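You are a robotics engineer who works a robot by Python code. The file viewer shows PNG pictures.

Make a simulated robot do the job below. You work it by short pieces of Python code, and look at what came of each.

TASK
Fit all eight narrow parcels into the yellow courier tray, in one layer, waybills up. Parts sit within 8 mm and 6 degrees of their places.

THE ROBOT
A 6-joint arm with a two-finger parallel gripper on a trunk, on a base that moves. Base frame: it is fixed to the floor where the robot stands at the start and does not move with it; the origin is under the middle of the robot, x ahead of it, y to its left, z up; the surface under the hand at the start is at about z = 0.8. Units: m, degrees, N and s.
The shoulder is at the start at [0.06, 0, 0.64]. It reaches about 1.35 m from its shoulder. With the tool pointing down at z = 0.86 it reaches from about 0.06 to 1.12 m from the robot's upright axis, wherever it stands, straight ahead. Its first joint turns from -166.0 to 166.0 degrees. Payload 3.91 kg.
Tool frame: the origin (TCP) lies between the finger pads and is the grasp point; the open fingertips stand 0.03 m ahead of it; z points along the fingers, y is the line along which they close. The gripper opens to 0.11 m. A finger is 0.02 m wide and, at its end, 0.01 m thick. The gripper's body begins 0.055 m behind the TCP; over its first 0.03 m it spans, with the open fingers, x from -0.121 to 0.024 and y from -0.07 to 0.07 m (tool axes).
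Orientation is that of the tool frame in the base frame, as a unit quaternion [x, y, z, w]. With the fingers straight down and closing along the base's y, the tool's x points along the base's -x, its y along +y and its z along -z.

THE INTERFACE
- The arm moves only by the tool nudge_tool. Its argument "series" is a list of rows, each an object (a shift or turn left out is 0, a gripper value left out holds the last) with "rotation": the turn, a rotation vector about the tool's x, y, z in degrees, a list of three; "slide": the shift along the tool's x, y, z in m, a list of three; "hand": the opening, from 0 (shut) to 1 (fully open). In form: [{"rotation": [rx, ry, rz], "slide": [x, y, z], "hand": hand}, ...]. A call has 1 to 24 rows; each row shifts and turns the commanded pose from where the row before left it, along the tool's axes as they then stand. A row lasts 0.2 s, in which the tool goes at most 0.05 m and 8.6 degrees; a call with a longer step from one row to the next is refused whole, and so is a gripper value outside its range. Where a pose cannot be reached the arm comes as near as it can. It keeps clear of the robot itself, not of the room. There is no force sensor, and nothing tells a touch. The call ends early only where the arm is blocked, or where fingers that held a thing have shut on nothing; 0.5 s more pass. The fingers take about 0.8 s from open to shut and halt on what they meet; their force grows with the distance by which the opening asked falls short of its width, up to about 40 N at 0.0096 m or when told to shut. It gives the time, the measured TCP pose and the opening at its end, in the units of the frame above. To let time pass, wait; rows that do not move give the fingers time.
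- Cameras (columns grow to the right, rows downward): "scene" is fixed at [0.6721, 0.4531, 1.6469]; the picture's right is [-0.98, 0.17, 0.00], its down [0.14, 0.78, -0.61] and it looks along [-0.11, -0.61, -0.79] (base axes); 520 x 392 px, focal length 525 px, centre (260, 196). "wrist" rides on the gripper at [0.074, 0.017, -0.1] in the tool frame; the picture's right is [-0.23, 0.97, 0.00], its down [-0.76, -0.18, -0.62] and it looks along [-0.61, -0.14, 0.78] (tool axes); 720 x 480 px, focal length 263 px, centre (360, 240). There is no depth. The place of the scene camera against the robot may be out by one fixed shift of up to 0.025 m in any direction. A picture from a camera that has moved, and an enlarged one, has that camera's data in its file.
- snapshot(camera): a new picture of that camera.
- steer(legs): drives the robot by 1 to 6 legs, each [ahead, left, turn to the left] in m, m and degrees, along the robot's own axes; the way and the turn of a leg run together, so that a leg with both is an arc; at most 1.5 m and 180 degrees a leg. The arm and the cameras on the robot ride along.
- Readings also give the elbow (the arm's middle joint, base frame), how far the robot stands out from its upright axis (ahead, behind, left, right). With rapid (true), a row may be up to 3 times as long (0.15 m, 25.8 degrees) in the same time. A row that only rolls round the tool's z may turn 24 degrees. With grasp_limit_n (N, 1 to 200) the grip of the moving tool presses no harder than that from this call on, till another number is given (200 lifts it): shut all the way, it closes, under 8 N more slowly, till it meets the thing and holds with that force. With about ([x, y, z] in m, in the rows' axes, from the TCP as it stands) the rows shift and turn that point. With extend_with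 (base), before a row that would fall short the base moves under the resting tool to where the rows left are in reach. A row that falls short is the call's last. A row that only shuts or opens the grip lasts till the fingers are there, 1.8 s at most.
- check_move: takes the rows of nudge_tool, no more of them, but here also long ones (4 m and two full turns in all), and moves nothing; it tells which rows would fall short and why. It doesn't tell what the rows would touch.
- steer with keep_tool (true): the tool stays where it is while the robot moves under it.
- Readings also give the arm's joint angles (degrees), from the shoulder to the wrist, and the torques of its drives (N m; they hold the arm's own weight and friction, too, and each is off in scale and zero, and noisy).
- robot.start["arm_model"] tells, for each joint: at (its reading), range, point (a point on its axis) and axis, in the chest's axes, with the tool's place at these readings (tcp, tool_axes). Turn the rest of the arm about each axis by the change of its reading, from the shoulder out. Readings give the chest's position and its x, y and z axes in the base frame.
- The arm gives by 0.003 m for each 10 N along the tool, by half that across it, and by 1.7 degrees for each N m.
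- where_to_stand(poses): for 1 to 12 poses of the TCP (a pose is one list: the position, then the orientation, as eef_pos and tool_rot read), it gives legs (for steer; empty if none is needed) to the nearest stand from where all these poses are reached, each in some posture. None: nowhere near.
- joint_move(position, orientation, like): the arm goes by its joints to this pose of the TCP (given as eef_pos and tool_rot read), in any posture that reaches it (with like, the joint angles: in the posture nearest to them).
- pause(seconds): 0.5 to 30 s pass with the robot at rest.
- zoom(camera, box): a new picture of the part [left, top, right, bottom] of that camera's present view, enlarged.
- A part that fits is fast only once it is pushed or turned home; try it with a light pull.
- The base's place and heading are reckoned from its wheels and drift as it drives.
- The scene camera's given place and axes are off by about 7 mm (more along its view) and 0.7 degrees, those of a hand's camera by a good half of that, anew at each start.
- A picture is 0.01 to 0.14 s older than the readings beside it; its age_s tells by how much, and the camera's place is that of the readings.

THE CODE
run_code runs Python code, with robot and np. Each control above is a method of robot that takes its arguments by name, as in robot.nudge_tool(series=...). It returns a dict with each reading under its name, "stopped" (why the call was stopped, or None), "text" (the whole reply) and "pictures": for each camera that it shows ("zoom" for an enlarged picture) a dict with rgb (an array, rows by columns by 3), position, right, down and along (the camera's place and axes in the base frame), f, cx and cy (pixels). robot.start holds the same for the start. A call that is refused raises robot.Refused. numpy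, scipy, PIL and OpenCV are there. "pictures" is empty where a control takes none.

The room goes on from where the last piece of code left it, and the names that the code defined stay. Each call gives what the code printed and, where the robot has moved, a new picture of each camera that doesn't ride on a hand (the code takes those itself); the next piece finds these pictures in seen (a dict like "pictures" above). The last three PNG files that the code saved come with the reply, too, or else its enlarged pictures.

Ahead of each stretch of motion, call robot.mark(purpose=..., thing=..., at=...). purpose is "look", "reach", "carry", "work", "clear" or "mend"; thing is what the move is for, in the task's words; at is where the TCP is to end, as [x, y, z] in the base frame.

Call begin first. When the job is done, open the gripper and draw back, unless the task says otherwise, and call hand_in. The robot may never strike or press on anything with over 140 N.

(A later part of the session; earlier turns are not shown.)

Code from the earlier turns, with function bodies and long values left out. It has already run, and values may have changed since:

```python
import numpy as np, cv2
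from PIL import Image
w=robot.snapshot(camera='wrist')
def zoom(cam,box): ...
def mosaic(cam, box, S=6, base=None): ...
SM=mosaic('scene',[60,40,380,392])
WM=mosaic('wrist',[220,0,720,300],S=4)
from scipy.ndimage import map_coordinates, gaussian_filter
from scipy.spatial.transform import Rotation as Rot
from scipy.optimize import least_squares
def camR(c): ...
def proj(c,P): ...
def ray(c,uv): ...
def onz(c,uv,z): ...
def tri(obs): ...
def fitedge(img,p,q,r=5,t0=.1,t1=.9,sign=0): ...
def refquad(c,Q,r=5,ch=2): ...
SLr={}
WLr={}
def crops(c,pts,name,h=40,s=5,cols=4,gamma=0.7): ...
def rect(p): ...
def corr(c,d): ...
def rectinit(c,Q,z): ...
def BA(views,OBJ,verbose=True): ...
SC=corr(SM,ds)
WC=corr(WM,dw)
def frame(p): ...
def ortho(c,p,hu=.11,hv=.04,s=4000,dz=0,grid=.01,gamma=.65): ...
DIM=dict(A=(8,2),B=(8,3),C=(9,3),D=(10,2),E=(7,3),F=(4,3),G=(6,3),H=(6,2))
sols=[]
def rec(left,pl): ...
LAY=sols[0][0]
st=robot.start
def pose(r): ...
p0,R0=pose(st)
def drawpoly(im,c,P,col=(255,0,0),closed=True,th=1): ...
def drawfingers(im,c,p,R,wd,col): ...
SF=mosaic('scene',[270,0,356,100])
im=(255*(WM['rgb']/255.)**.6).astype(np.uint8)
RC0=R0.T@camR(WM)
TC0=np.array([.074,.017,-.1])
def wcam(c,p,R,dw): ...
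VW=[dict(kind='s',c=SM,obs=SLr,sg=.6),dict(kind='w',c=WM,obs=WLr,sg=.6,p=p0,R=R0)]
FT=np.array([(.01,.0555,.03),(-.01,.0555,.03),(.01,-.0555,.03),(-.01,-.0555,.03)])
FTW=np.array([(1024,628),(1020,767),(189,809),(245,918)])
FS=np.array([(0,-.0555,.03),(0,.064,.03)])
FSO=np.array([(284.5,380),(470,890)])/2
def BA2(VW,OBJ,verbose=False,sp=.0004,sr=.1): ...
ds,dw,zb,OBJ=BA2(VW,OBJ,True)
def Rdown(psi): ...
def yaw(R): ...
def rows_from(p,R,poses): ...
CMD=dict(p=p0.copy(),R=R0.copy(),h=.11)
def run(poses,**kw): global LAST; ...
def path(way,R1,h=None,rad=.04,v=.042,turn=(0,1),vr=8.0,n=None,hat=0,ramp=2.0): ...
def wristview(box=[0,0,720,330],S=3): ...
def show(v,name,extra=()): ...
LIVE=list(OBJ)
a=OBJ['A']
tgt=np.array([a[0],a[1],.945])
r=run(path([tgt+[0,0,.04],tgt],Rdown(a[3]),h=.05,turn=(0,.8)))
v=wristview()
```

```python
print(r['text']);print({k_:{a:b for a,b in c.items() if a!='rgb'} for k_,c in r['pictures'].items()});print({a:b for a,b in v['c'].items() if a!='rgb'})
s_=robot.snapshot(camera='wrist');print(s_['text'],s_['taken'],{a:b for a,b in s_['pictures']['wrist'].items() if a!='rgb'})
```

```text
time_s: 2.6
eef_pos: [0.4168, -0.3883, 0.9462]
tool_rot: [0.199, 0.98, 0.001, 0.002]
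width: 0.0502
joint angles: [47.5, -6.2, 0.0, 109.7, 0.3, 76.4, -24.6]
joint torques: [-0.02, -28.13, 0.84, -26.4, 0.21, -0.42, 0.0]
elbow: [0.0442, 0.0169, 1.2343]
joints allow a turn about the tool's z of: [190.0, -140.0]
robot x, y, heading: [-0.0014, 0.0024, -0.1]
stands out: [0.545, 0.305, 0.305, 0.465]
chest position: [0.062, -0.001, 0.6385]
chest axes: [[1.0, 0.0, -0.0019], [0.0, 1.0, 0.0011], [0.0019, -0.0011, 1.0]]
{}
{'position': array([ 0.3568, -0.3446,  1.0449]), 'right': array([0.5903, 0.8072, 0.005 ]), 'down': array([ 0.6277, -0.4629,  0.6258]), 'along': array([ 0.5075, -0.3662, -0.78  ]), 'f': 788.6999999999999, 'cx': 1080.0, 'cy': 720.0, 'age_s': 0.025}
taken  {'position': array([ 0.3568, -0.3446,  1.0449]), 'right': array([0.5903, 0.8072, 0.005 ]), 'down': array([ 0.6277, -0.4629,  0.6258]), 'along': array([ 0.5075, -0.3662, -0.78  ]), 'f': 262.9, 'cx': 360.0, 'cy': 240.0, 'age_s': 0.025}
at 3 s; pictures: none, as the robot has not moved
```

```python
CELL=.019
def pdim(n): return DIM[n][0]*CELL-.004,DIM[n][1]*CELL-.004
def boxpts(p,L,Wd,zlow):
    P=rect([*p[:4],L,Wd]);Q=P.copy();Q[:,2]=zlow;return np.vstack([P,Q])
def gmask(c,wd):
    m=np.zeros(c['rgb'].shape[:2],np.uint8);cc=wcam(c,np.zeros(3),np.eye(3),dw)
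    for s in (1,-1):
        for (x,y0,y1,z0,z1) in ((.012,-.001,.012,0,.0315),(.014,-.001,.019,-.06,.008),(.018,-.002,.024,-.06,-.034)):
            P=np.array([(a,s*(wd/2+b),z) for a in(-x,x) for b in(y0,y1) for z in(z0,z1)])
            cv2.fillConvexPoly(m,cv2.convexHull(proj(cc,P).astype(np.int32)),1)
    S=c['f']/262.9
    B=(np.array([(40,480),(100,398),(152,316),(617,246),(720,330),(720,480)])-[360,240])*S+[c['cx'],c['cy']]
    cv2.fillPoly(m,[B.astype(np.int32)],1);return m
def occluded(cc,P,skip):
    occ=np.zeros(len(P),bool)
    for n in LIVE:
        if n[0] not in DIM or n==skip: continue
        o,u,v_=frame(OBJ[n]);M=np.stack([u,v_,[0,0,1]],1);L,Wd=pdim(n[0])
        a=(cc['position']-o)@M;d=(P-o)@M-a;lo=np.array([-L/2-.001,-Wd/2-.001,-.12]);hi=np.array([L/2+.001,Wd/2+.001,.001])
        t1=(lo-a)/d;t2=(hi-a)/d;tn=np.minimum(t1,t2).max(1);tf=np.maximum(t1,t2).min(1)
        occ|=(tn<tf)&(tn<1)&(tf>0)
    return occ
rng=np.random.default_rng(0)
def edges(v,cc,P4,name,r=10,mask=None,sign=1,minlen=30):
    c=v['c']
    if 'b' not in v: v['b']=gaussian_filter(c['rgb'][...,2].astype(np.float32),.8)
    img=v['b'];H_,W_=img.shape;out=[];cen=P4.mean(0)
    for i in range(4):
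        a,b=P4[i],P4[(i+1)%4];inw=cen-(a+b)/2;inw/=np.linalg.norm(inw)
        if sign<0 and (cc['position']-a)@inw<.01: continue
        P=a+np.linspace(.04,.96,70)[:,None]*(b-a);ok=(P-cc['position'])@cc['along']>.03
        q=proj(cc,P);ok&=(q[:,0]>r+2)&(q[:,0]<W_-r-2)&(q[:,1]>r+2)&(q[:,1]<H_-r-2)&~occluded(cc,P,name)
        P,q=P[ok],q[ok]
        if mask is not None and len(q): ok=mask[q[:,1].astype(int),q[:,0].astype(int)]==0;P,q=P[ok],q[ok]
        if len(q)<12 or np.linalg.norm(q[-1]-q[0])<minlen: continue
        d=(q[-1]-q[0]);d/=np.linalg.norm(d);n=np.array([-d[1],d[0]])
        if (proj(cc,P[0]+inw*.001)[0]-q[0])@n<0:n=-n
        ss=np.arange(-r,r+.01,.2);pts=q[:,None]+ss[None,:,None]*n
        val=map_coordinates(img,[pts[...,1]-.5,pts[...,0]-.5],order=1,mode='nearest')
        g=sign*np.gradient(gaussian_filter(val,(0,3),mode='nearest'),axis=1)/.2
        j=g.argmax(1);ok=(g.max(1)>(5 if sign>0 else 3.5))&(j>2)&(j<len(ss)-3);s=ss[j][ok];t=((q-q[0])@d)[ok]
        if len(s)<12: continue
        best=None
        for it in range(60):
            i1,i2=rng.choice(len(s),2,replace=False);m=(s[i2]-s[i1])/(t[i2]-t[i1]);inl=abs(s[i1]+m*(t-t[i1])-s)<.6
            if best is None or inl.sum()>best.sum():best=inl
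        if best.sum()<max(12,.5*len(s)) or np.ptp(t[best])<minlen: continue
        f=np.polyfit(t[best],s[best],1)
        for tt in np.percentile(t[best],[5,95]): out.append((name,i,q[0]+d*tt+n*np.polyval(f,tt)))
    return out
def eres(cc,A,B,uv):
    R=camR(cc);n=np.cross((A-cc['position'])@R,(B-cc['position'])@R)
    return (n[:,0]*(uv[:,0]-cc['cx'])+n[:,1]*(uv[:,1]-cc['cy'])+n[:,2]*cc['f'])/np.hypot(n[:,0],n[:,1])
def eres_l(cc,RP,ed): return eres(cc,np.array([RP[n][i] for n,i,_ in ed]),np.array([RP[n][(i+1)%4] for n,i,_ in ed]),np.array([q for _,_,q in ed]))
def detect(v,names=None,r=12):
    cc=v.get('cc') or (wcam(v['c'],v['p'],v['R'],dw) if v['kind']=='w' else corr(v['c'],ds))
    if 'mask' not in v: v['mask']=gmask(v['c'],LAST['width']) if v['kind']=='w' else None
    v['ed']=sum([edges(v,cc,rect(OBJ[n]),n,r if n!='T' else min(r,5),v['mask'],-1 if n=='T' else 1) for n in (names or LIVE)],[])
    return sorted(set(n+str(i) for n,i,_ in v['ed']))
def locate(v,names=None):
    # tool pose from the still things in the picture
    RP={n:rect(OBJ[n]) for n in OBJ};names=names or LIVE
    def tp(e): return v['p']+e[:3],Rot.from_rotvec(np.radians(e[3:])).as_matrix()@v['R']
    e=np.zeros(6)
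    for r_,nm in ((12,[n for n in names if n!='T']),(4,names)):
        if not nm or not detect(v,nm,r_): continue
        s=least_squares(lambda e:np.r_[eres_l(wcam(v['c'],*tp(e),dw),RP,v['ed'])/.5,e[:3]/.0007,e[3:]/.2],e,x_scale=[.001]*3+[.2]*3,loss='soft_l1',f_scale=2);e=s.x
        v['cc']=wcam(v['c'],*tp(e),dw)
    v['e']=e
    if v['ed']: print('edges',sorted(set(n+str(i) for n,i,_ in v['ed'])),'rms %.2f max %.2f'%(s.fun[:-6].std()*.5,abs(s.fun[:-6]).max()*.5),'pose corr mm',(e[:3]*1e3).round(2),'deg',e[3:].round(2))
    return tp(e)
def BA3(VW,OBJ,verbose=True,sp=.0004,sr=.12):
    names=list(OBJ);wi=[i for i,v in enumerate(VW) if v['kind']=='w'];no=13+6*len(names)
    def unpack(x): return x[:6],x[6:12],x[12],{n:x[13+6*i:19+6*i] for i,n in enumerate(names)},{i:x[no+6*j:no+6*j+6] for j,i in enumerate(wi)}
    def tp(i,E): return VW[i]['p']+E[i][:3],Rot.from_rotvec(np.radians(E[i][3:])).as_matrix()@VW[i]['R']
    def res(x,rep=False):
        ds,dw,zb,O,E=unpack(x);r=[];RP={n:rect(O[n]) for n in O};RP['Tb']=RP['T'].copy();RP['Tb'][:,2]=zb
        for i,v in enumerate(VW):
            cc=corr(v['c'],ds) if v['kind']=='s' else wcam(v['c'],*tp(i,E),dw);e=np.zeros(0)
            if v['obs']: e=proj(cc,np.vstack([RP[n] for n in v['obs']]))-np.vstack(list(v['obs'].values()));e=e[np.isfinite(e)]
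            if v.get('ed'): e=np.r_[e,eres_l(cc,RP,v['ed'])]
            if rep:
                v['cc']=cc
                if i in E: v['e']=E[i].copy()
                if verbose and len(e): print(i,v['kind'],len(e),'rms %.2f max %.2f'%(e.std(),abs(e).max()),(E[i]*[1e3,1e3,1e3,1,1,1]).round(2) if i in E else '')
            r.append(e/v['sg'])
        r.append((proj(wcam(WM,np.zeros(3),np.eye(3),dw),FT)-FTW).ravel()/7)
        p,R=tp(1,E);r.append((proj(corr(SF,ds),p+FS@R.T)-FSO).ravel()/3)
        r+=[ds[:3]/.015,ds[3:]/.6,dw[:3]/.004,dw[3:]/.4,[(O['H'][4]-O['A'][4])/.0002]]
        for n in names:
            r.append((O[n]-OBJ[n])/[.05,.05,.05,10,.05,.05])
            if len(n)>1: r.append((O[n][4:]-O[n[0]][4:])/.00005)
        for i in E: r+=[E[i][:3]/sp,E[i][3:]/sr]
        return np.concatenate(r)
    x0=np.r_[ds,dw,zb,np.concatenate([OBJ[n] for n in names]),np.concatenate([VW[i].get('e',np.zeros(6)) for i in wi])]
    s=least_squares(res,x0,x_scale='jac',loss='soft_l1',f_scale=1.5,max_nfev=15,ftol=1e-4)
    res(s.x,True)
    return unpack(s.x)[:4]
locate(v);VW.append(v)
ds,dw,zb,OBJ=BA3(VW,OBJ)
print(ds,dw,zb)
for n in OBJ: print(n,OBJ[n])
def camdiff(v):
    Rc=camR(v['c'])@RC0.T
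    return np.r_[(v['c']['position']-Rc@np.array([.072,.0168,-.0984])-v['p'])*1e3,np.degrees(Rot.from_matrix(Rc@v['R'].T).as_rotvec())].round(2)
print(camdiff(v))
```

```text
edges ['A0', 'A1', 'A2', 'A3', 'B0', 'B1', 'B2', 'C0', 'C2', 'C3', 'D0', 'D3', 'G1'] rms 0.21 max 0.50 pose corr mm [ 0.64  0.45 -0.94] deg [ 0.08  0.1  -0.21]
0 s 84 rms 0.26 max 0.84 
1 w 60 rms 0.31 max 1.56 [-0.27 -0.26  0.31 -0.03 -0.02  0.09]
2 w 26 rms 0.11 max 0.33 [ 0.26  0.27 -0.3   0.04  0.05 -0.1 ]
[-0.0056  0.0026  0.0206 -0.2586 -0.085   0.0997] [-0.0044 -0.0051  0.0029  0.2674 -0.4645 -0.0187] 0.8102574389837819
A [  0.4183  -0.3881   0.8763 -23.3179   0.0829   0.0281]
B [  0.448   -0.3192   0.8983 -23.3233   0.1266   0.0471]
C [  0.4826  -0.259    0.8904 -23.4959   0.1266   0.0471]
D [  0.5256  -0.1977   0.8824 -22.5667   0.0828   0.0281]
E [  0.5863  -0.4659   0.9141 -23.225    0.119    0.0471]
F [  0.6726  -0.3286   0.9225 -23.327    0.0621   0.0476]
G [  0.6898  -0.2379   0.9066 -23.1986   0.1      0.0473]
H [ 0.8553  0.0716  0.8703 78.2442  0.0829  0.0281]
R [  0.7168  -0.1767   0.852  -23.6232   0.0801   0.0421]
T [  0.6597  -0.0677   0.8517 -23.6333   0.2945   0.2187]
[-0.01  0.02  0.51  0.01 -0.01 -0.25]
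at 3 s; pictures: none, as the robot has not moved
```

```python
def anchor(v):
    CMD['p']=v['p']+v['e'][:3];CMD['R']=Rot.from_rotvec(np.radians(v['e'][3:])).as_matrix()@v['R']
def tuv(P):
    o,u,v_=frame(OBJ['T']);return (np.atleast_2d(P)-o)@np.stack([u,v_,[0,0,1]],1)
P,e=tri([(VW[0]['cc'],(857.6,1102.7)),(VW[1]['cc'],(1071.5,855.7))]);print('floor',P,e,tuv(P))
anchor(v);a=OBJ['A'];GZ=a[2]+.03-.023
r=run(path([[a[0],a[1],GZ+.04],[a[0],a[1],GZ]],Rdown(a[3]),v=.02,turn=(0,.5),rad=.015))
v=wristview();print(locate(v));show(v,'v.png')
```

```text
floor [ 0.6846 -0.1318  0.8139] [0.00023015006602869402, 0.00023015006602877005] [[ 0.0485 -0.0487 -0.0378]]
t 4.4 rows 6 stopped None pos [ 0.42   -0.3859  0.8824] err mm [ 1.7  2.2 -0.9] deg [ 0.02  0.11 -0.22] w 0.0502
cam in tool [ 0.0718  0.0162 -0.101 ] [-0.1782 -0.1237 -0.0708]
edges ['A0', 'A1', 'A2', 'A3', 'B0', 'B2', 'C0', 'C3'] rms 0.07 max 0.17 pose corr mm [-0.05 -1.18  0.79] deg [-0.17 -0.07  0.11]
(array([ 0.4199, -0.3871,  0.8832]), array([[-0.9176,  0.3976, -0.0007],
       [ 0.3976,  0.9176, -0.0025],
       [-0.0004, -0.0026, -1.    ]]))
at 4 s; pictures: scene
```

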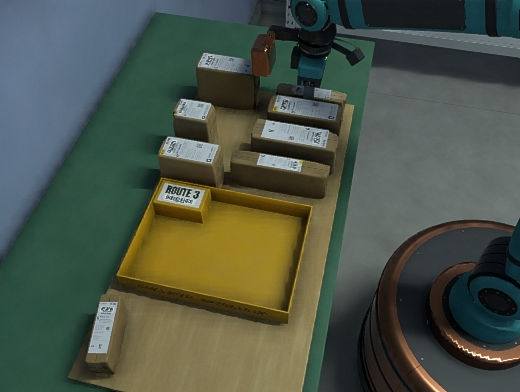

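```python
VW.append(v)
import copy
def campose(c):
    Rc=camR(c)@RC0.T;return c['position']-Rc@np.array([.0719,.0167,-.0994]),Rc
V2=[]
for x in VW:
    y=dict(x)
    if y['kind']=='w': y['p'],y['R']=campose(y['c']);y['e']=np.zeros(6)
    V2.append(y)
o2=BA3(V2,OBJ,sp=.0005);print(o2[:3],o2[3]['T'],o2[3]['A'])
o1=BA3(VW,OBJ,sp=.0005);print(o1[:3],o1[3]['T'],o1[3]['A'])
im=(255*(v['c']['rgb']/255.)**.75).astype(np.uint8);drawfingers(im,wcam(v['c'],np.zeros(3),np.eye(3),o1[1]),np.zeros(3),np.eye(3),.0502,(255,0,0))
Image.fromarray(im[:,500:1800]).save('v.png')
```

```text
0 s 84 rms 0.26 max 0.84 
1 w 60 rms 0.31 max 1.58 [-0.24 -0.29  0.93 -0.03 -0.03 -0.01]
2 w 26 rms 0.11 max 0.30 [0.31 0.36 0.   0.03 0.05 0.03]
3 w 16 rms 0.06 max 0.13 [-0.   -0.06 -1.01  0.02 -0.01  0.01]
(array([-0.0056,  0.0025,  0.0222, -0.2552, -0.0747,  0.1195]), array([-0.0045, -0.0052,  0.003 ,  0.2544, -0.4149, -0.0871]), np.float64(0.8103658560966461)) [  0.6595  -0.068    0.8517 -23.6551   0.294    0.2183] [  0.4183  -0.3878   0.8763 -23.3559   0.0827   0.028 ]
0 s 84 rms 0.25 max 0.82 
1 w 60 rms 0.32 max 1.64 [-0.2   0.07  0.2   0.    0.    0.04]
2 w 26 rms 0.12 max 0.33 [ 0.24  0.64 -0.64  0.09  0.07 -0.15]
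3 w 16 rms 0.08 max 0.13 [-0.04 -0.8   0.34 -0.1  -0.04  0.07]
(array([-0.0065,  0.0028,  0.0191, -0.2846, -0.0575,  0.157 ]), array([-0.0043, -0.0051,  0.0029,  0.215 , -0.478 , -0.0064]), np.float64(0.8097895375733158)) [  0.6605  -0.0672   0.8513 -23.6966   0.2949   0.219 ] [  0.4184  -0.3878   0.8757 -23.3905   0.083    0.0281]
at 4 s; pictures: v.png
```

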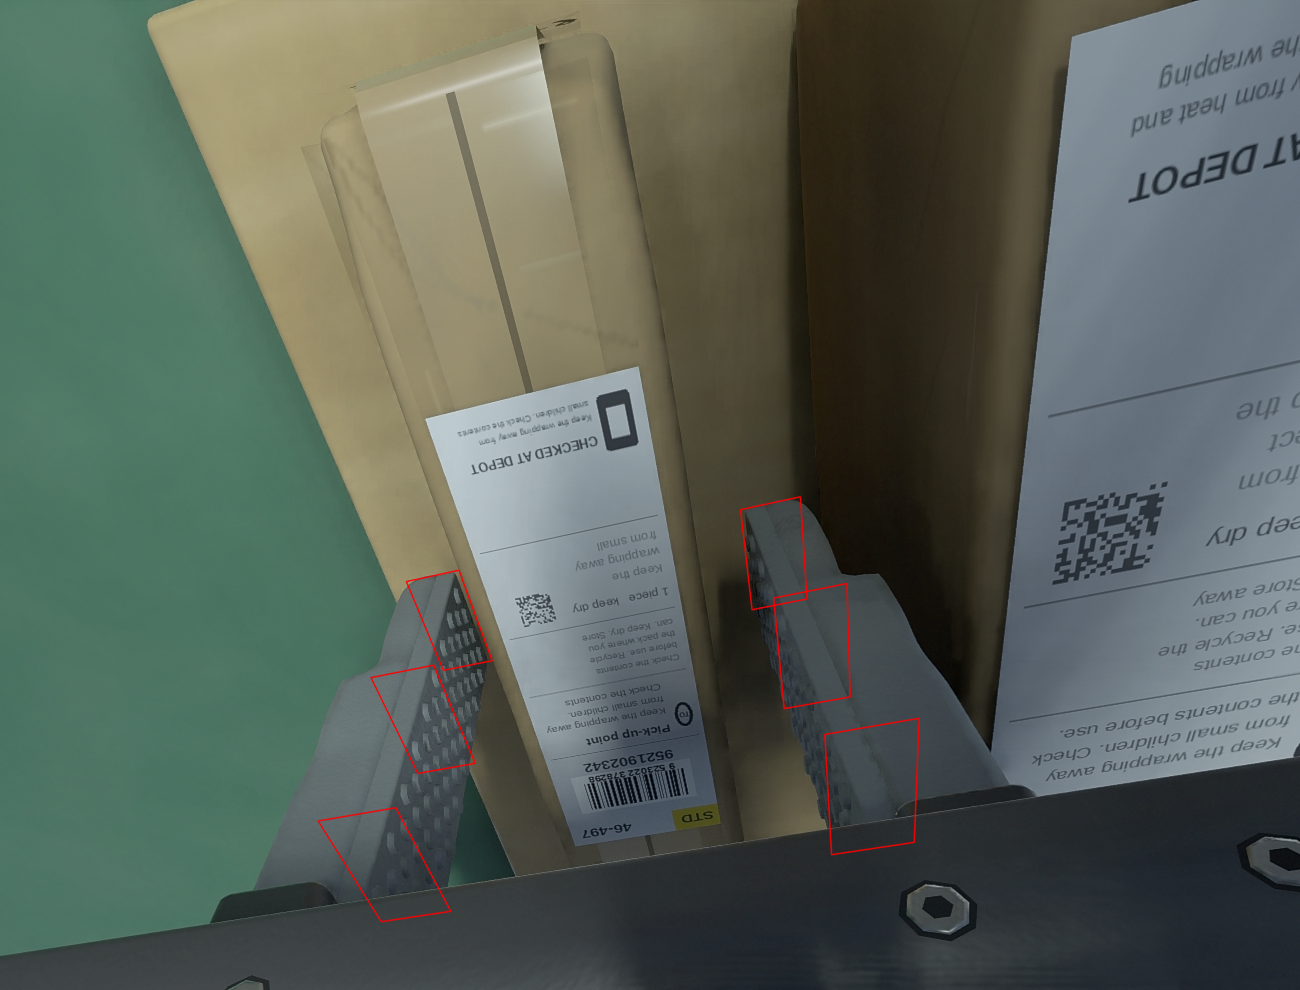

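```python
for x in VW:
    if x['kind']=='w':
        pc,Rc=campose(x['c']);x['p']=(x['p']+pc)/2;x['R']=Rc;x['e']=np.zeros(6)
ds,dw,zb,OBJ=BA3(VW,OBJ,sp=.0004,sr=.06)
def wristview(box=[0,0,720,330],S=3):
    c=mosaic('wrist',box,S);p,R=pose(LAST);pc,Rc=campose(c)
    return dict(kind='w',c=c,p=(p+pc)/2,R=Rc,obs={},sg=.6,read=(p,R))
def tpose(v): return v['p']+v['e'][:3],Rot.from_rotvec(np.radians(v['e'][3:])).as_matrix()@v['R']
def fitlabel(v,cc,n,c0,M0,rs=(14,4),skip=None):
    L,Wd=OBJ[n][4:];loc=rect([0,0,0,0,L,Wd]);e=np.zeros(6)
    def pm(e): return c0+e[:3],Rot.from_rotvec(np.radians(e[3:])).as_matrix()@M0
    def pts(e): c,M=pm(e);return c+loc@M.T
    for r_ in rs:
        ed=edges(v,cc,pts(e),skip or n,r_,v['mask'])
        s=least_squares(lambda e:np.r_[eres_l(cc,{skip or n:pts(e)},ed)/.3,e[:3]/.003,e[3:]/2],e,x_scale=[.001]*3+[.5]*3,loss='soft_l1',f_scale=2);e=s.x
    print('label',n,'edges',sorted(set(i for _,i,_ in ed)),'max %.2f'%(abs(s.fun[:-6]).max()*.3))
    return pm(e)
HELD={}
def inhand(v,n):
    p,R=tpose(v);cc=wcam(v['c'],p,R,dw)
    c,M=fitlabel(v,cc,n,p+R@HELD['c'],R@HELD['M'])
    HELD['c'],HELD['M']=R.T@(c-p),R.T@M
    print('in hand mm',(HELD['c']*1e3).round(1),'world',c,'yaw,pitch,roll',Rot.from_matrix(M).as_euler('ZYX',degrees=True).round(2))
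    return c,M
def Rz(a): return Rot.from_euler('z',a,degrees=True).as_matrix()
def grip(n,force=30):
    r=run([(CMD['p'],CMD['R'],0.)],grasp_limit_n=force)
    LIVE.remove(n);v=wristview();p,R=locate(v)
    HELD.update(n=n,c=R.T@(OBJ[n][:3]-p),M=R.T@Rz(OBJ[n][3]));HELD['c'][1]=0
    c,M=inhand(v,n);print('was',OBJ[n][:4]);return v
v=grip('A');print(LAST['joint torques'])
```

```text
0 s 84 rms 0.26 max 0.87 
1 w 60 rms 0.31 max 1.49 [-0.22 -0.21  0.29 -0.02 -0.02 -0.02]
2 w 26 rms 0.12 max 0.30 [ 0.26  0.69 -0.22  0.01  0.03  0.02]
3 w 16 rms 0.06 max 0.12 [-0.03 -0.27 -0.04  0.01 -0.01  0.01]
t 5.3 rows 1 stopped None pos [ 0.4201 -0.3856  0.8827] err mm [ 1.8  2.5 -0.6] deg [ 0.14  0.09 -0.22] w 0.0354
edges ['B0', 'B2', 'C0', 'C3'] rms 0.05 max 0.08 pose corr mm [-0.03 -0.34 -0.08] deg [ 0.   -0.01  0.01]
label A edges [0, 1, 2, 3] max 0.05
in hand mm [ 1.1 -0.   7.1] world [ 0.419  -0.3859  0.8764] yaw,pitch,roll [-23.42  -0.03  -0.12]
was [  0.4183  -0.3876   0.8764 -23.4073]
[-1.31, -29.68, 0.92, -24.73, 0.23, -0.39, 0.1]
at 5 s; pictures: scene, 092_zoom.png, 093_zoom.png, 094_zoom.png
```

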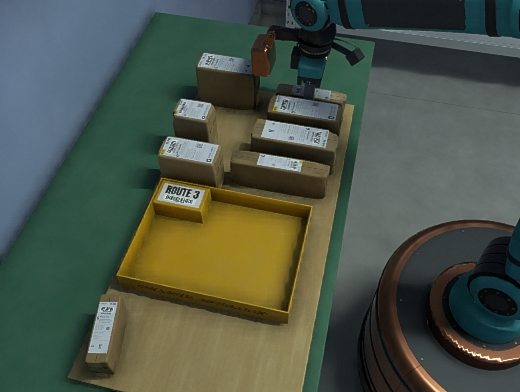

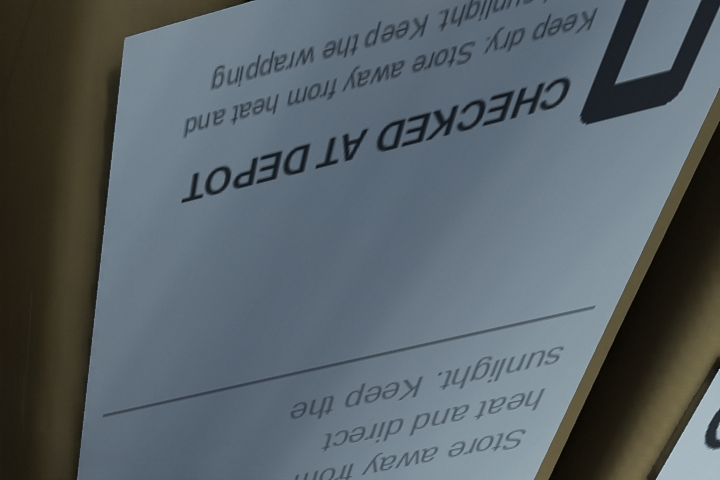

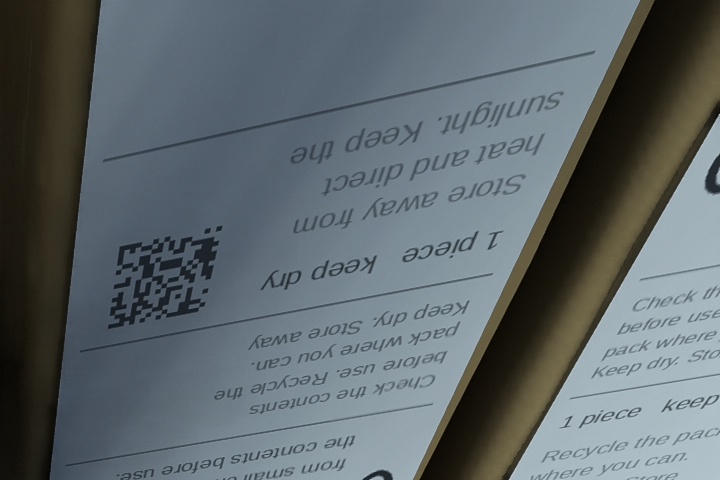

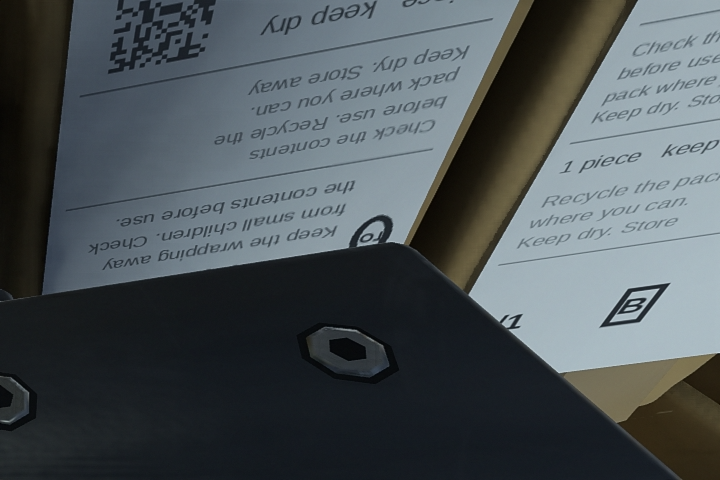

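```python
VW.append(v)
HT={n:OBJ[n][2]-zb for n in DIM}
FLOOR=-.0378
def slot(n):
    i,j,a,b=LAY[n];return np.array([(i+a/2-7.5)*CELL,(j+b/2-5.5)*CELL]),(0 if a==DIM[n][0] else 90)
BIAS=dict(A=(-.7,-.7),B=(0,-.8),C=(-.7,.8),D=(-.3,-1.0),E=(-.3,0),F=(.3,0),G=(.8,-.3),H=(.7,.8))
def labeltarget(n,zbot):
    uv,a=slot(n);uv=uv+np.array(BIAS[n])*1e-3;o,u,v_=frame(OBJ['T'])
    return o+uv[0]*u+uv[1]*v_+[0,0,zbot+HT[n]],Rz(OBJ['T'][3]+a)
def tooltarget(n,zbot):
    c,M=labeltarget(n,zbot);R=M@HELD['M'].T;return c-R@HELD['c'],R
def report(n,c,M):
    ct,Mt=labeltarget(n,FLOOR);RT=Rz(OBJ['T'][3])
    print('top off (u,v,z) mm',((c-ct)@RT*1e3).round(2),'bottom off',((c-M[:,2]*HT[n]-ct+[0,0,HT[n]])@RT*1e3).round(2),'rot',(np.degrees(Rot.from_matrix(M@Mt.T).as_rotvec())@RT).round(2))
def small(v,name='v.png',extra=()):
    show(v,name,extra);im=Image.open(name);im.resize((im.width*2//3,im.height*2//3),Image.LANCZOS).save(name)
def measure(keep=True):
    v=wristview();locate(v);c,M=inhand(v,HELD['n']);report(HELD['n'],c,M)
    p,R=tpose(v);print('tracking (u,v,z) mm',((p-CMD['p'])@Rz(OBJ['T'][3])*1e3).round(2),(np.degrees(Rot.from_matrix(R@CMD['R'].T).as_rotvec())@Rz(OBJ['T'][3])).round(2),'torques',LAST['joint torques'],'joints',LAST['joint angles'])
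    if keep: VW.append(v)
    small(v,extra=[c+rect([0,0,0,0,*OBJ[HELD['n']][4:]])@M.T]);return v
p,R=tpose(v);CMD['p']=CMD['p']+.6*(p-CMD['p']);CMD['R']=R
pt,Rt=tooltarget('A',.008);zc=CMD['p'][2]+.125
robot.mark(purpose='carry',thing='narrow parcel 46-497',at=tooltarget('A',FLOOR)[0].tolist())
ps=path([[*CMD['p'][:2],zc],[*pt[:2],zc],pt],Rt,rad=.035,turn=(.2,.88));print(len(ps))
r=run(ps)
v=measure()
```

```text
18
t 10.1 rows 18 stopped None pos [ 0.5351 -0.044   0.9327] err mm [ 0.7  0.1 -0. ] deg [-0.09  0.26  0.28] w 0.0354
edges ['R0', 'R1', 'R2', 'R3', 'T0', 'T1', 'T3'] rms 0.59 max 1.78 pose corr mm [-1.1   0.79 -1.01] deg [ 0.09 -0.05 -0.05]
label A edges [0, 1, 2, 3] max 0.04
in hand mm [ 1.1 -0.   7.1] world [ 0.5341 -0.0453  0.9247] yaw,pitch,roll [66.36  0.06  0.14]
top off (u,v,z) mm [ 0.17 -0.08 44.88] bottom off [ 0.01 -0.15 44.88] rot [-0.06  0.14  0.07]
tracking (u,v,z) mm [ 0.17 -0.03 -0.92] [-0.08  0.08  0.07] torques [0.28, -22.71, 0.66, -26.73, 0.16, -0.3, 0.04] joints [5.2, -10.8, 0.0, 115.4, -0.2, 75.6, -71.6]
at 10 s; pictures: scene, v.png
```

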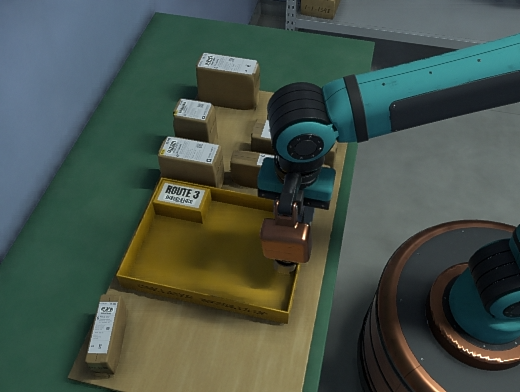

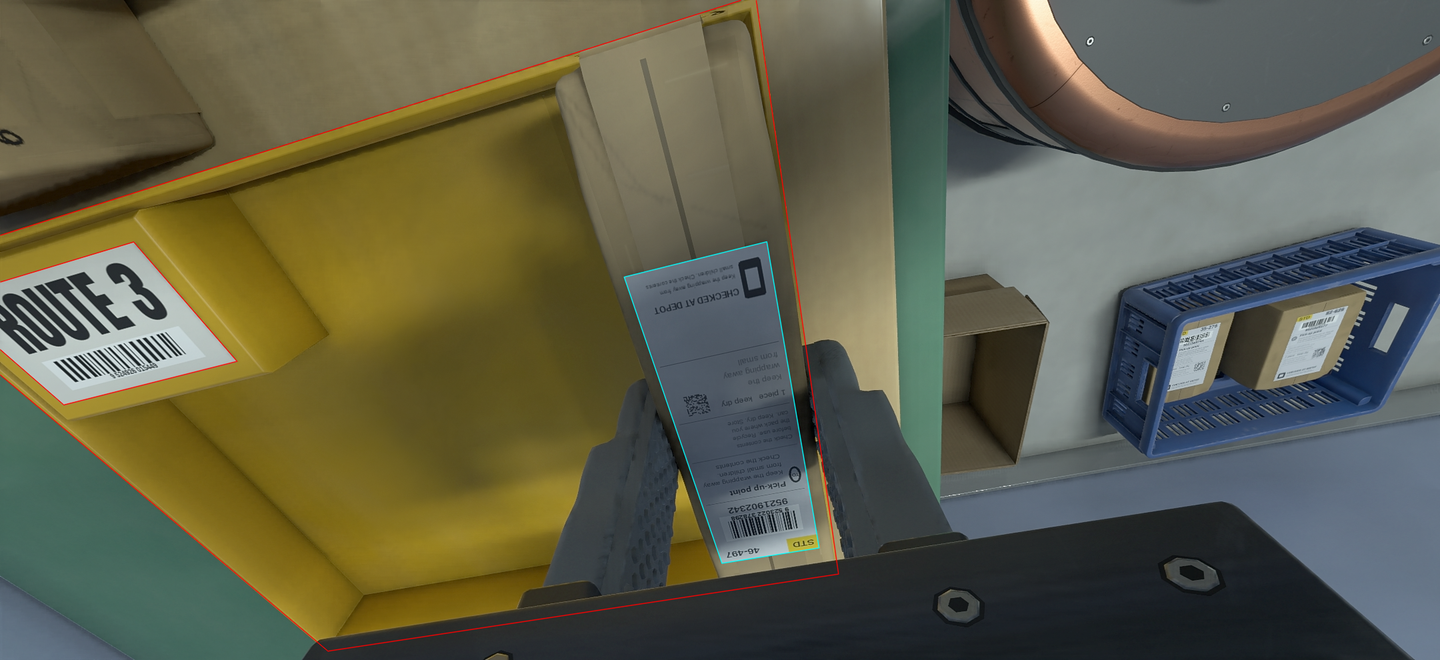

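```python
ds,dw,zb,OBJ=BA3(VW,OBJ,sp=.0004,sr=.06);print(ds,dw,zb)
for n in OBJ: print(n,OBJ[n])
HT={n:OBJ[n][2]-zb for n in DIM}
c,M=inhand(v,'A');report('A',c,M)
P,e=tri([(VW[0]['cc'],(857.6,1102.7)),(VW[1]['cc'],(1071.5,855.7)),(v['cc'],(327.5*1.5,334.5*1.5))]);print('floor',P,e,tuv(P))
FLOOR=tuv(P)[0,2]
Image.fromarray(ortho(v['cc'],OBJ['T'],.16,.125,5000,dz=FLOOR)).save('t1.png')
```

```text
0 s 84 rms 0.27 max 0.85 
1 w 60 rms 0.33 max 1.63 [-0.19 -0.36  0.27 -0.04 -0.04 -0.02]
2 w 26 rms 0.13 max 0.33 [ 0.26  0.84 -0.13  0.01  0.04  0.01]
3 w 16 rms 0.06 max 0.13 [ 0.01 -0.12  0.15  0.02  0.    0.  ]
4 w 8 rms 0.08 max 0.14 [-0.02 -0.17  0.1   0.01  0.   -0.  ]
5 w 14 rms 0.39 max 1.03 [-0.06  0.11 -0.43  0.02  0.01 -0.01]
[-0.0085  0.0014  0.0244 -0.2758  0.047   0.3056] [-0.0047 -0.005   0.0034  0.2275 -0.5244  0.1004] 0.8108719269239084
A [  0.4184  -0.3874   0.8765 -23.586    0.0825   0.0279]
B [  0.4483  -0.3189   0.8985 -23.5617   0.1261   0.0469]
C [  0.483   -0.2592   0.8906 -23.7227   0.1261   0.0469]
D [  0.526   -0.1983   0.8826 -22.7994   0.0826   0.028 ]
E [  0.5854  -0.4656   0.9142 -23.4822   0.1186   0.0469]
F [  0.672   -0.3292   0.9227 -23.5787   0.0619   0.0474]
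G [  0.6895  -0.239    0.9068 -23.4554   0.0997   0.0471]
H [ 0.8557  0.0687  0.8709 77.9944  0.0825  0.028 ]
R [  0.7167  -0.178    0.8526 -23.8781   0.0798   0.0419]
T [  0.6602  -0.0693   0.852  -23.8861   0.2934   0.2179]
label A edges [0, 1, 2, 3] max 0.05
in hand mm [1.1 0.  7.1] world [ 0.5351 -0.0459  0.9253] yaw,pitch,roll [66.23  0.13  0.19]
top off (u,v,z) mm [ 0.31 -0.04 45.39] bottom off [ 0.09 -0.2  45.39] rot [-0.13  0.19  0.12]
floor [ 0.6849 -0.1332  0.8149] [0.0001360676080609144, 0.0004928696408290434, 0.0005190371356273151] [[ 0.0484 -0.0485 -0.0371]]
at 10 s; pictures: t1.png
```

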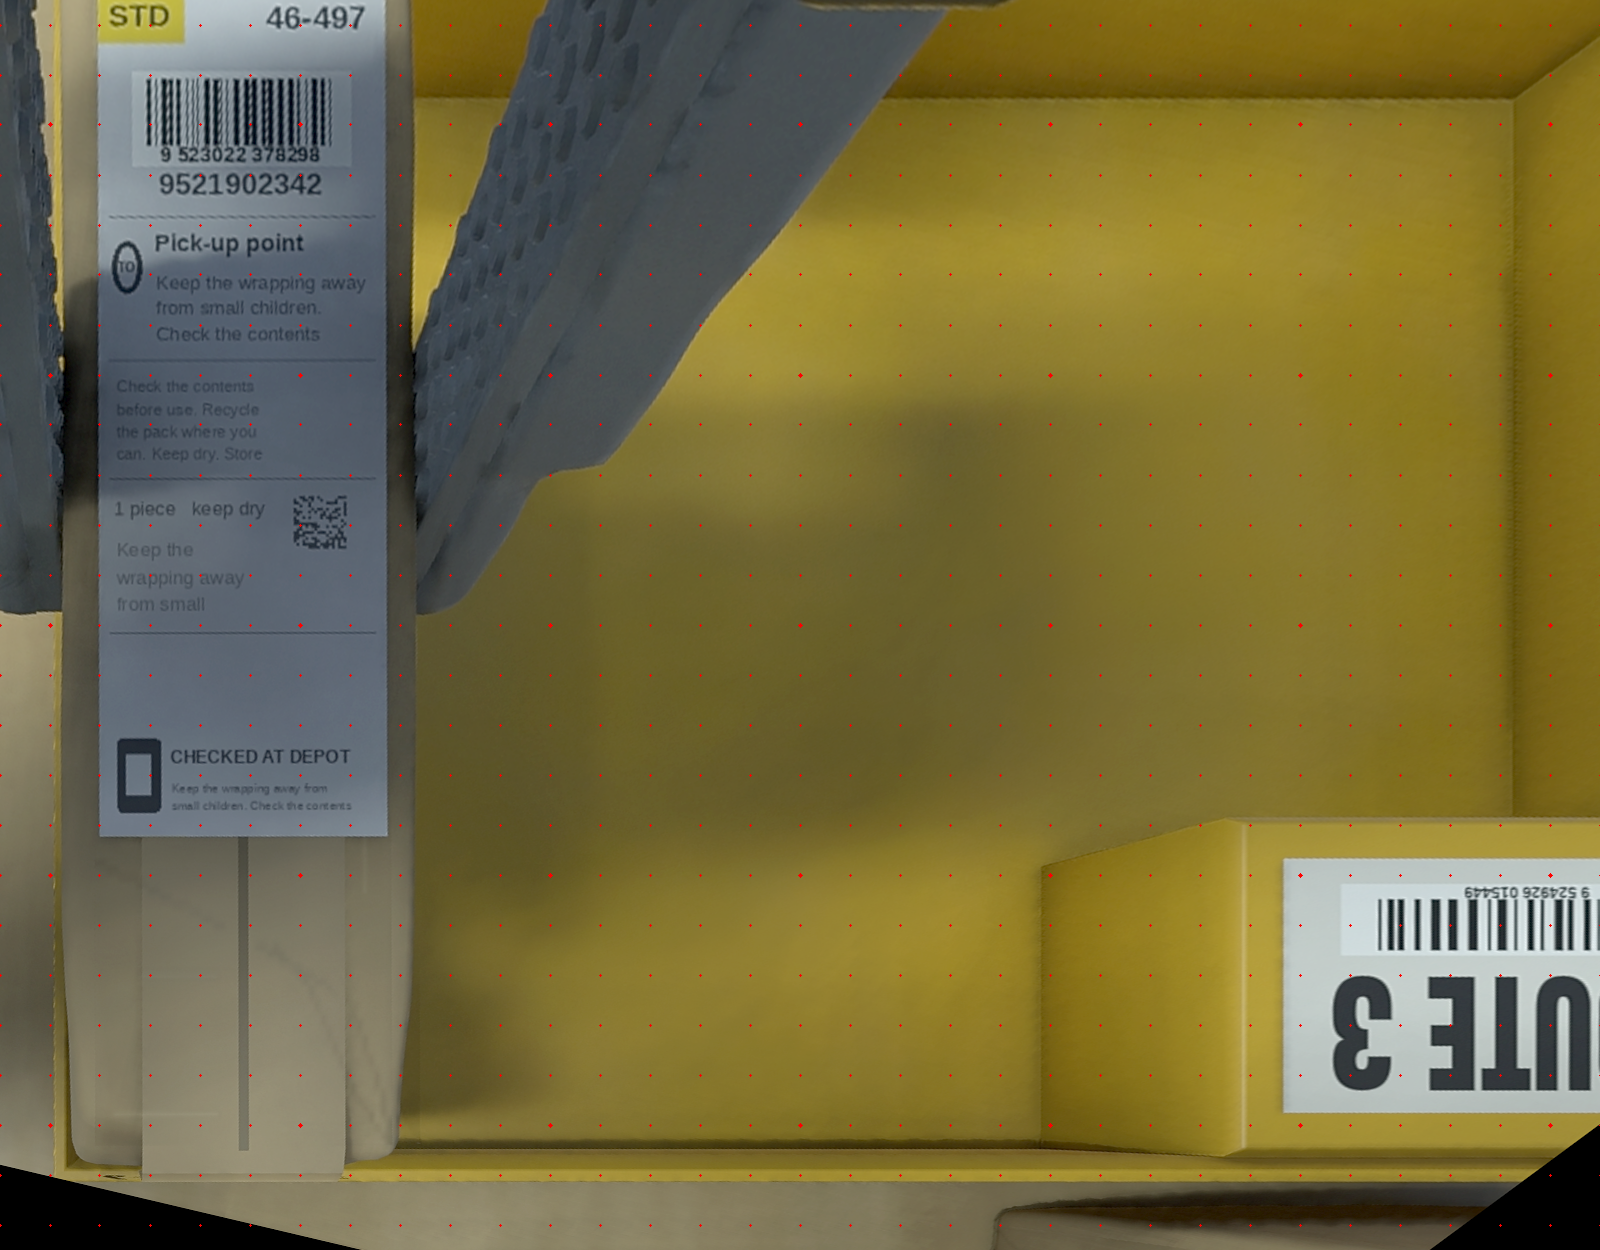

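```python
def refit(verbose=False):
    global ds,dw,zb,OBJ,HT,CELL
    ds,dw,zb,OBJ=BA3(VW,OBJ,verbose,sp=.0004,sr=.06)
    HT={n:OBJ[n][2]-zb for n in DIM};CELL=(OBJ['T'][4]+OBJ['T'][5]-.0205)/26
    print('T',OBJ['T'],'cell',CELL,'zb',zb)
CELL=(OBJ['T'][4]+OBJ['T'][5]-.0205)/26
def pdim(n): return DIM[n][0]*CELL-.0023,DIM[n][1]*CELL-.0023
BIAS['A']=(-1.0,-1.0)
anchor(v);pt,Rt=tooltarget('A',FLOOR-.0003)
r=run(path([pt+[0,0,.036],pt],Rt,v=.012,turn=(0,.3),rad=.004))
v=measure()
```

```text
t 11.9 rows 6 stopped None pos [ 0.534  -0.0442  0.8877] err mm [-1.7  0.8  0.3] deg [-0.06 -0.24  0.19] w 0.0354
edges ['R1', 'R2', 'T0', 'T3'] rms 0.14 max 0.30 pose corr mm [ 0.72  0.02 -0.18] deg [ 0.09 -0.07  0.03]
label A edges [0, 1, 2, 3] max 0.05
in hand mm [1.1 0.  7.1] world [ 0.5347 -0.0467  0.8813] yaw,pitch,roll [66.23  0.   -0.32]
top off (u,v,z) mm [-0.22 -0.87  0.68] bottom off [ 0.15 -0.87  0.69] rot [-0.   -0.32  0.12]
tracking (u,v,z) mm [-0.26 -0.87  0.99] [-0.   -0.32  0.12] torques [-1.19, -21.9, 0.7, -25.61, 0.1, -0.42, 0.12] joints [5.3, -10.1, 0.0, 119.4, -0.2, 70.3, -71.6]
at 12 s; pictures: scene, v.png
```

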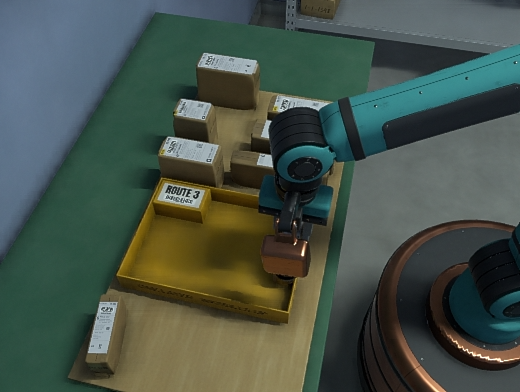

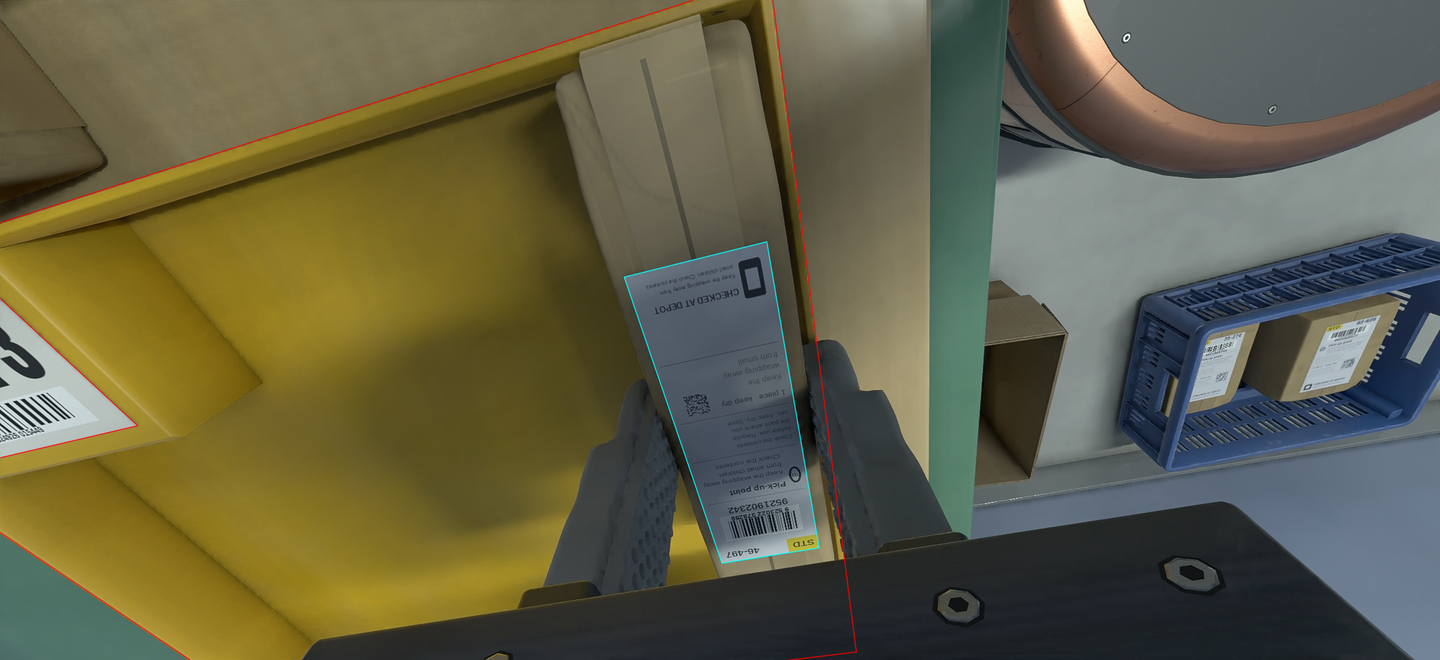

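```python
def release(dz=-.001,extra=.014):
    n=HELD['n'];robot.mark(purpose='clear',thing='narrow parcel '+NAME[n],at=(CMD['p']+[0,0,.06]).tolist())
    q=CMD['p']+[0,0,dz];wd=LAST['width']+extra
    run(([(q,CMD['R'],None)] if dz else [])+[(q,CMD['R'],wd)])
    v=wristview();p,R=locate(v);c,M=inhand(v,n);report(n,c,M)
    OBJ[n+'2']=np.r_[c,Rot.from_matrix(M).as_euler('ZYX',degrees=True)[0],OBJ[n][4:]];LIVE.append(n+'2')
    v['cc']=wcam(v['c'],p,R,dw);detect(v,r=4);VW.append(v);small(v);return v
NAME=dict(A='46-497',B='56-622',C='50-276',D='50-739',E='75-771',F='91-348',G='26-746',H='79-811')
v=release()
refit(True);print(OBJ['A2'],OBJ['H'])
```

```text
t 12.6 rows 2 stopped None pos [ 0.5338 -0.0447  0.886 ] err mm [-1.9  0.3 -0.4] deg [-0.03 -0.08  0.19] w 0.0494
edges ['R1', 'R2', 'T0', 'T3'] rms 0.11 max 0.24 pose corr mm [ 0.67  0.51 -0.26] deg [ 0.05 -0.03  0.16]
label A edges [0, 1, 2, 3] max 0.09
in hand mm [ 1.2 -0.4  6.3] world [ 0.535  -0.047   0.8804] yaw,pitch,roll [66.27 -0.11  0.04]
top off (u,v,z) mm [ 0.16 -0.94 -0.13] bottom off [ 0.11 -0.82 -0.13] rot [0.11 0.04 0.16]
0 s 84 rms 0.28 max 0.88 
1 w 60 rms 0.33 max 1.64 [-0.28 -0.39  0.18 -0.05 -0.03 -0.04]
2 w 26 rms 0.14 max 0.36 [ 0.27  0.82 -0.15  0.02  0.04 -0.  ]
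3 w 16 rms 0.06 max 0.11 [ 0.02 -0.14  0.17  0.02  0.01 -0.01]
4 w 8 rms 0.08 max 0.17 [-0.   -0.19  0.11  0.01  0.   -0.01]
5 w 14 rms 0.39 max 1.22 [-0.32 -0.16 -0.43  0.01  0.02 -0.02]
6 w 8 rms 0.18 max 0.34 [ 0.16 -0.02  0.05  0.02 -0.02 -0.01]
7 w 18 rms 0.12 max 0.36 [0.11 0.43 0.01 0.01 0.01 0.12]
T [  0.66    -0.0695   0.852  -23.8854   0.2932   0.2179] cell 0.018868999420040843 zb 0.8108598780329586
[ 0.5345 -0.0471  0.8807 66.2616  0.0825  0.0279] [ 0.8553  0.0685  0.8709 78.0089  0.0825  0.028 ]
at 13 s; pictures: scene, v.png
```

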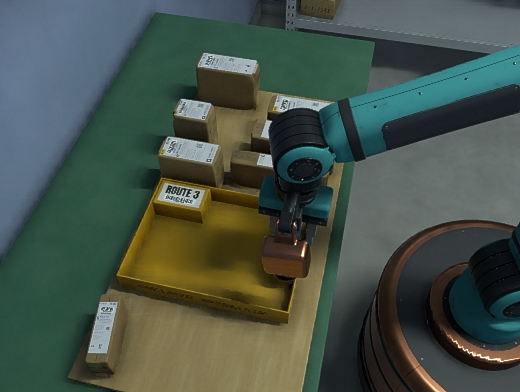

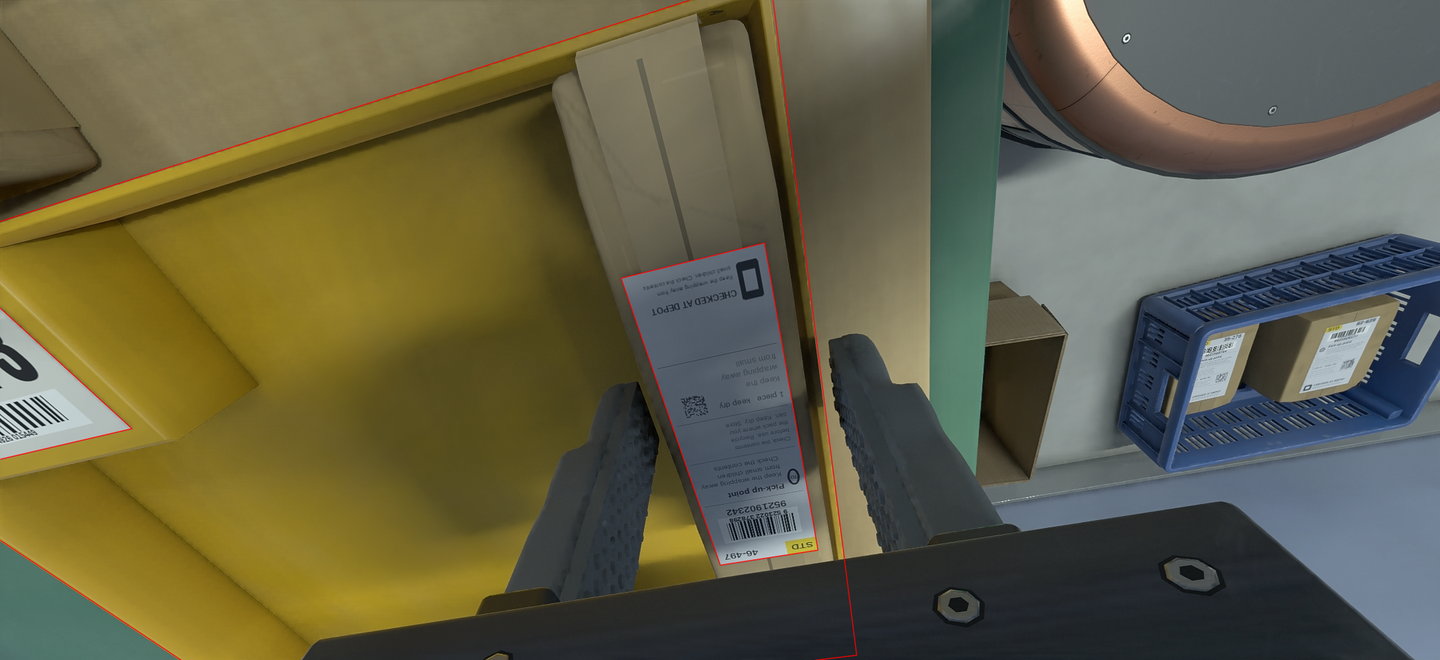

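```python
OV=dict(H=.019,D=.026,B=.0135,C=.028,G=.035,F=.034,E=.021)
def reach(n,zc,opening,psi=None,stop=0,turn=(.15,.8),hat=.2,rad=.03):
    a=OBJ[n];g=np.array([a[0],a[1],a[2]+.03-OV[n]])
    robot.mark(purpose='reach',thing='narrow parcel '+NAME[n],at=g.tolist())
    run(path([[*CMD['p'][:2],zc],[a[0],a[1],zc],g+[0,0,stop]],Rdown(a[3] if psi is None else psi),h=opening,hat=hat,rad=rad,turn=turn))
    return check(n)
def check(n):
    v=wristview();p,R=locate(v);VW.append(v);a=OBJ[n]
    print('parcel in tool mm',(R.T@(a[:3]-p)*1e3).round(1),'yaw',round(a[3]-yaw(R),2),'tracking',((p-CMD['p'])@Rz(OBJ['T'][3])*1e3).round(2),(np.degrees(Rot.from_matrix(R@CMD['R'].T).as_rotvec())@Rz(OBJ['T'][3])).round(2))
    small(v);return v
v=reach('H',.955,.056)
```

```text
t 16.2 rows 13 stopped None pos [0.8532 0.0685 0.8841] err mm [-2.1  0.   2.2] deg [ 0.06 -0.25 -0.35] w 0.0565
edges ['H0', 'H1', 'H2', 'H3'] rms 0.08 max 0.20 pose corr mm [-1.46 -1.08  0.18] deg [-0.03 -0.02 -0.05]
parcel in tool mm [-2.6 -2.8 13.9] yaw 0.35 tracking [-2.28 -3.09  2.85] [ 0.06 -0.27 -0.35]
at 16 s; pictures: scene, v.png
```

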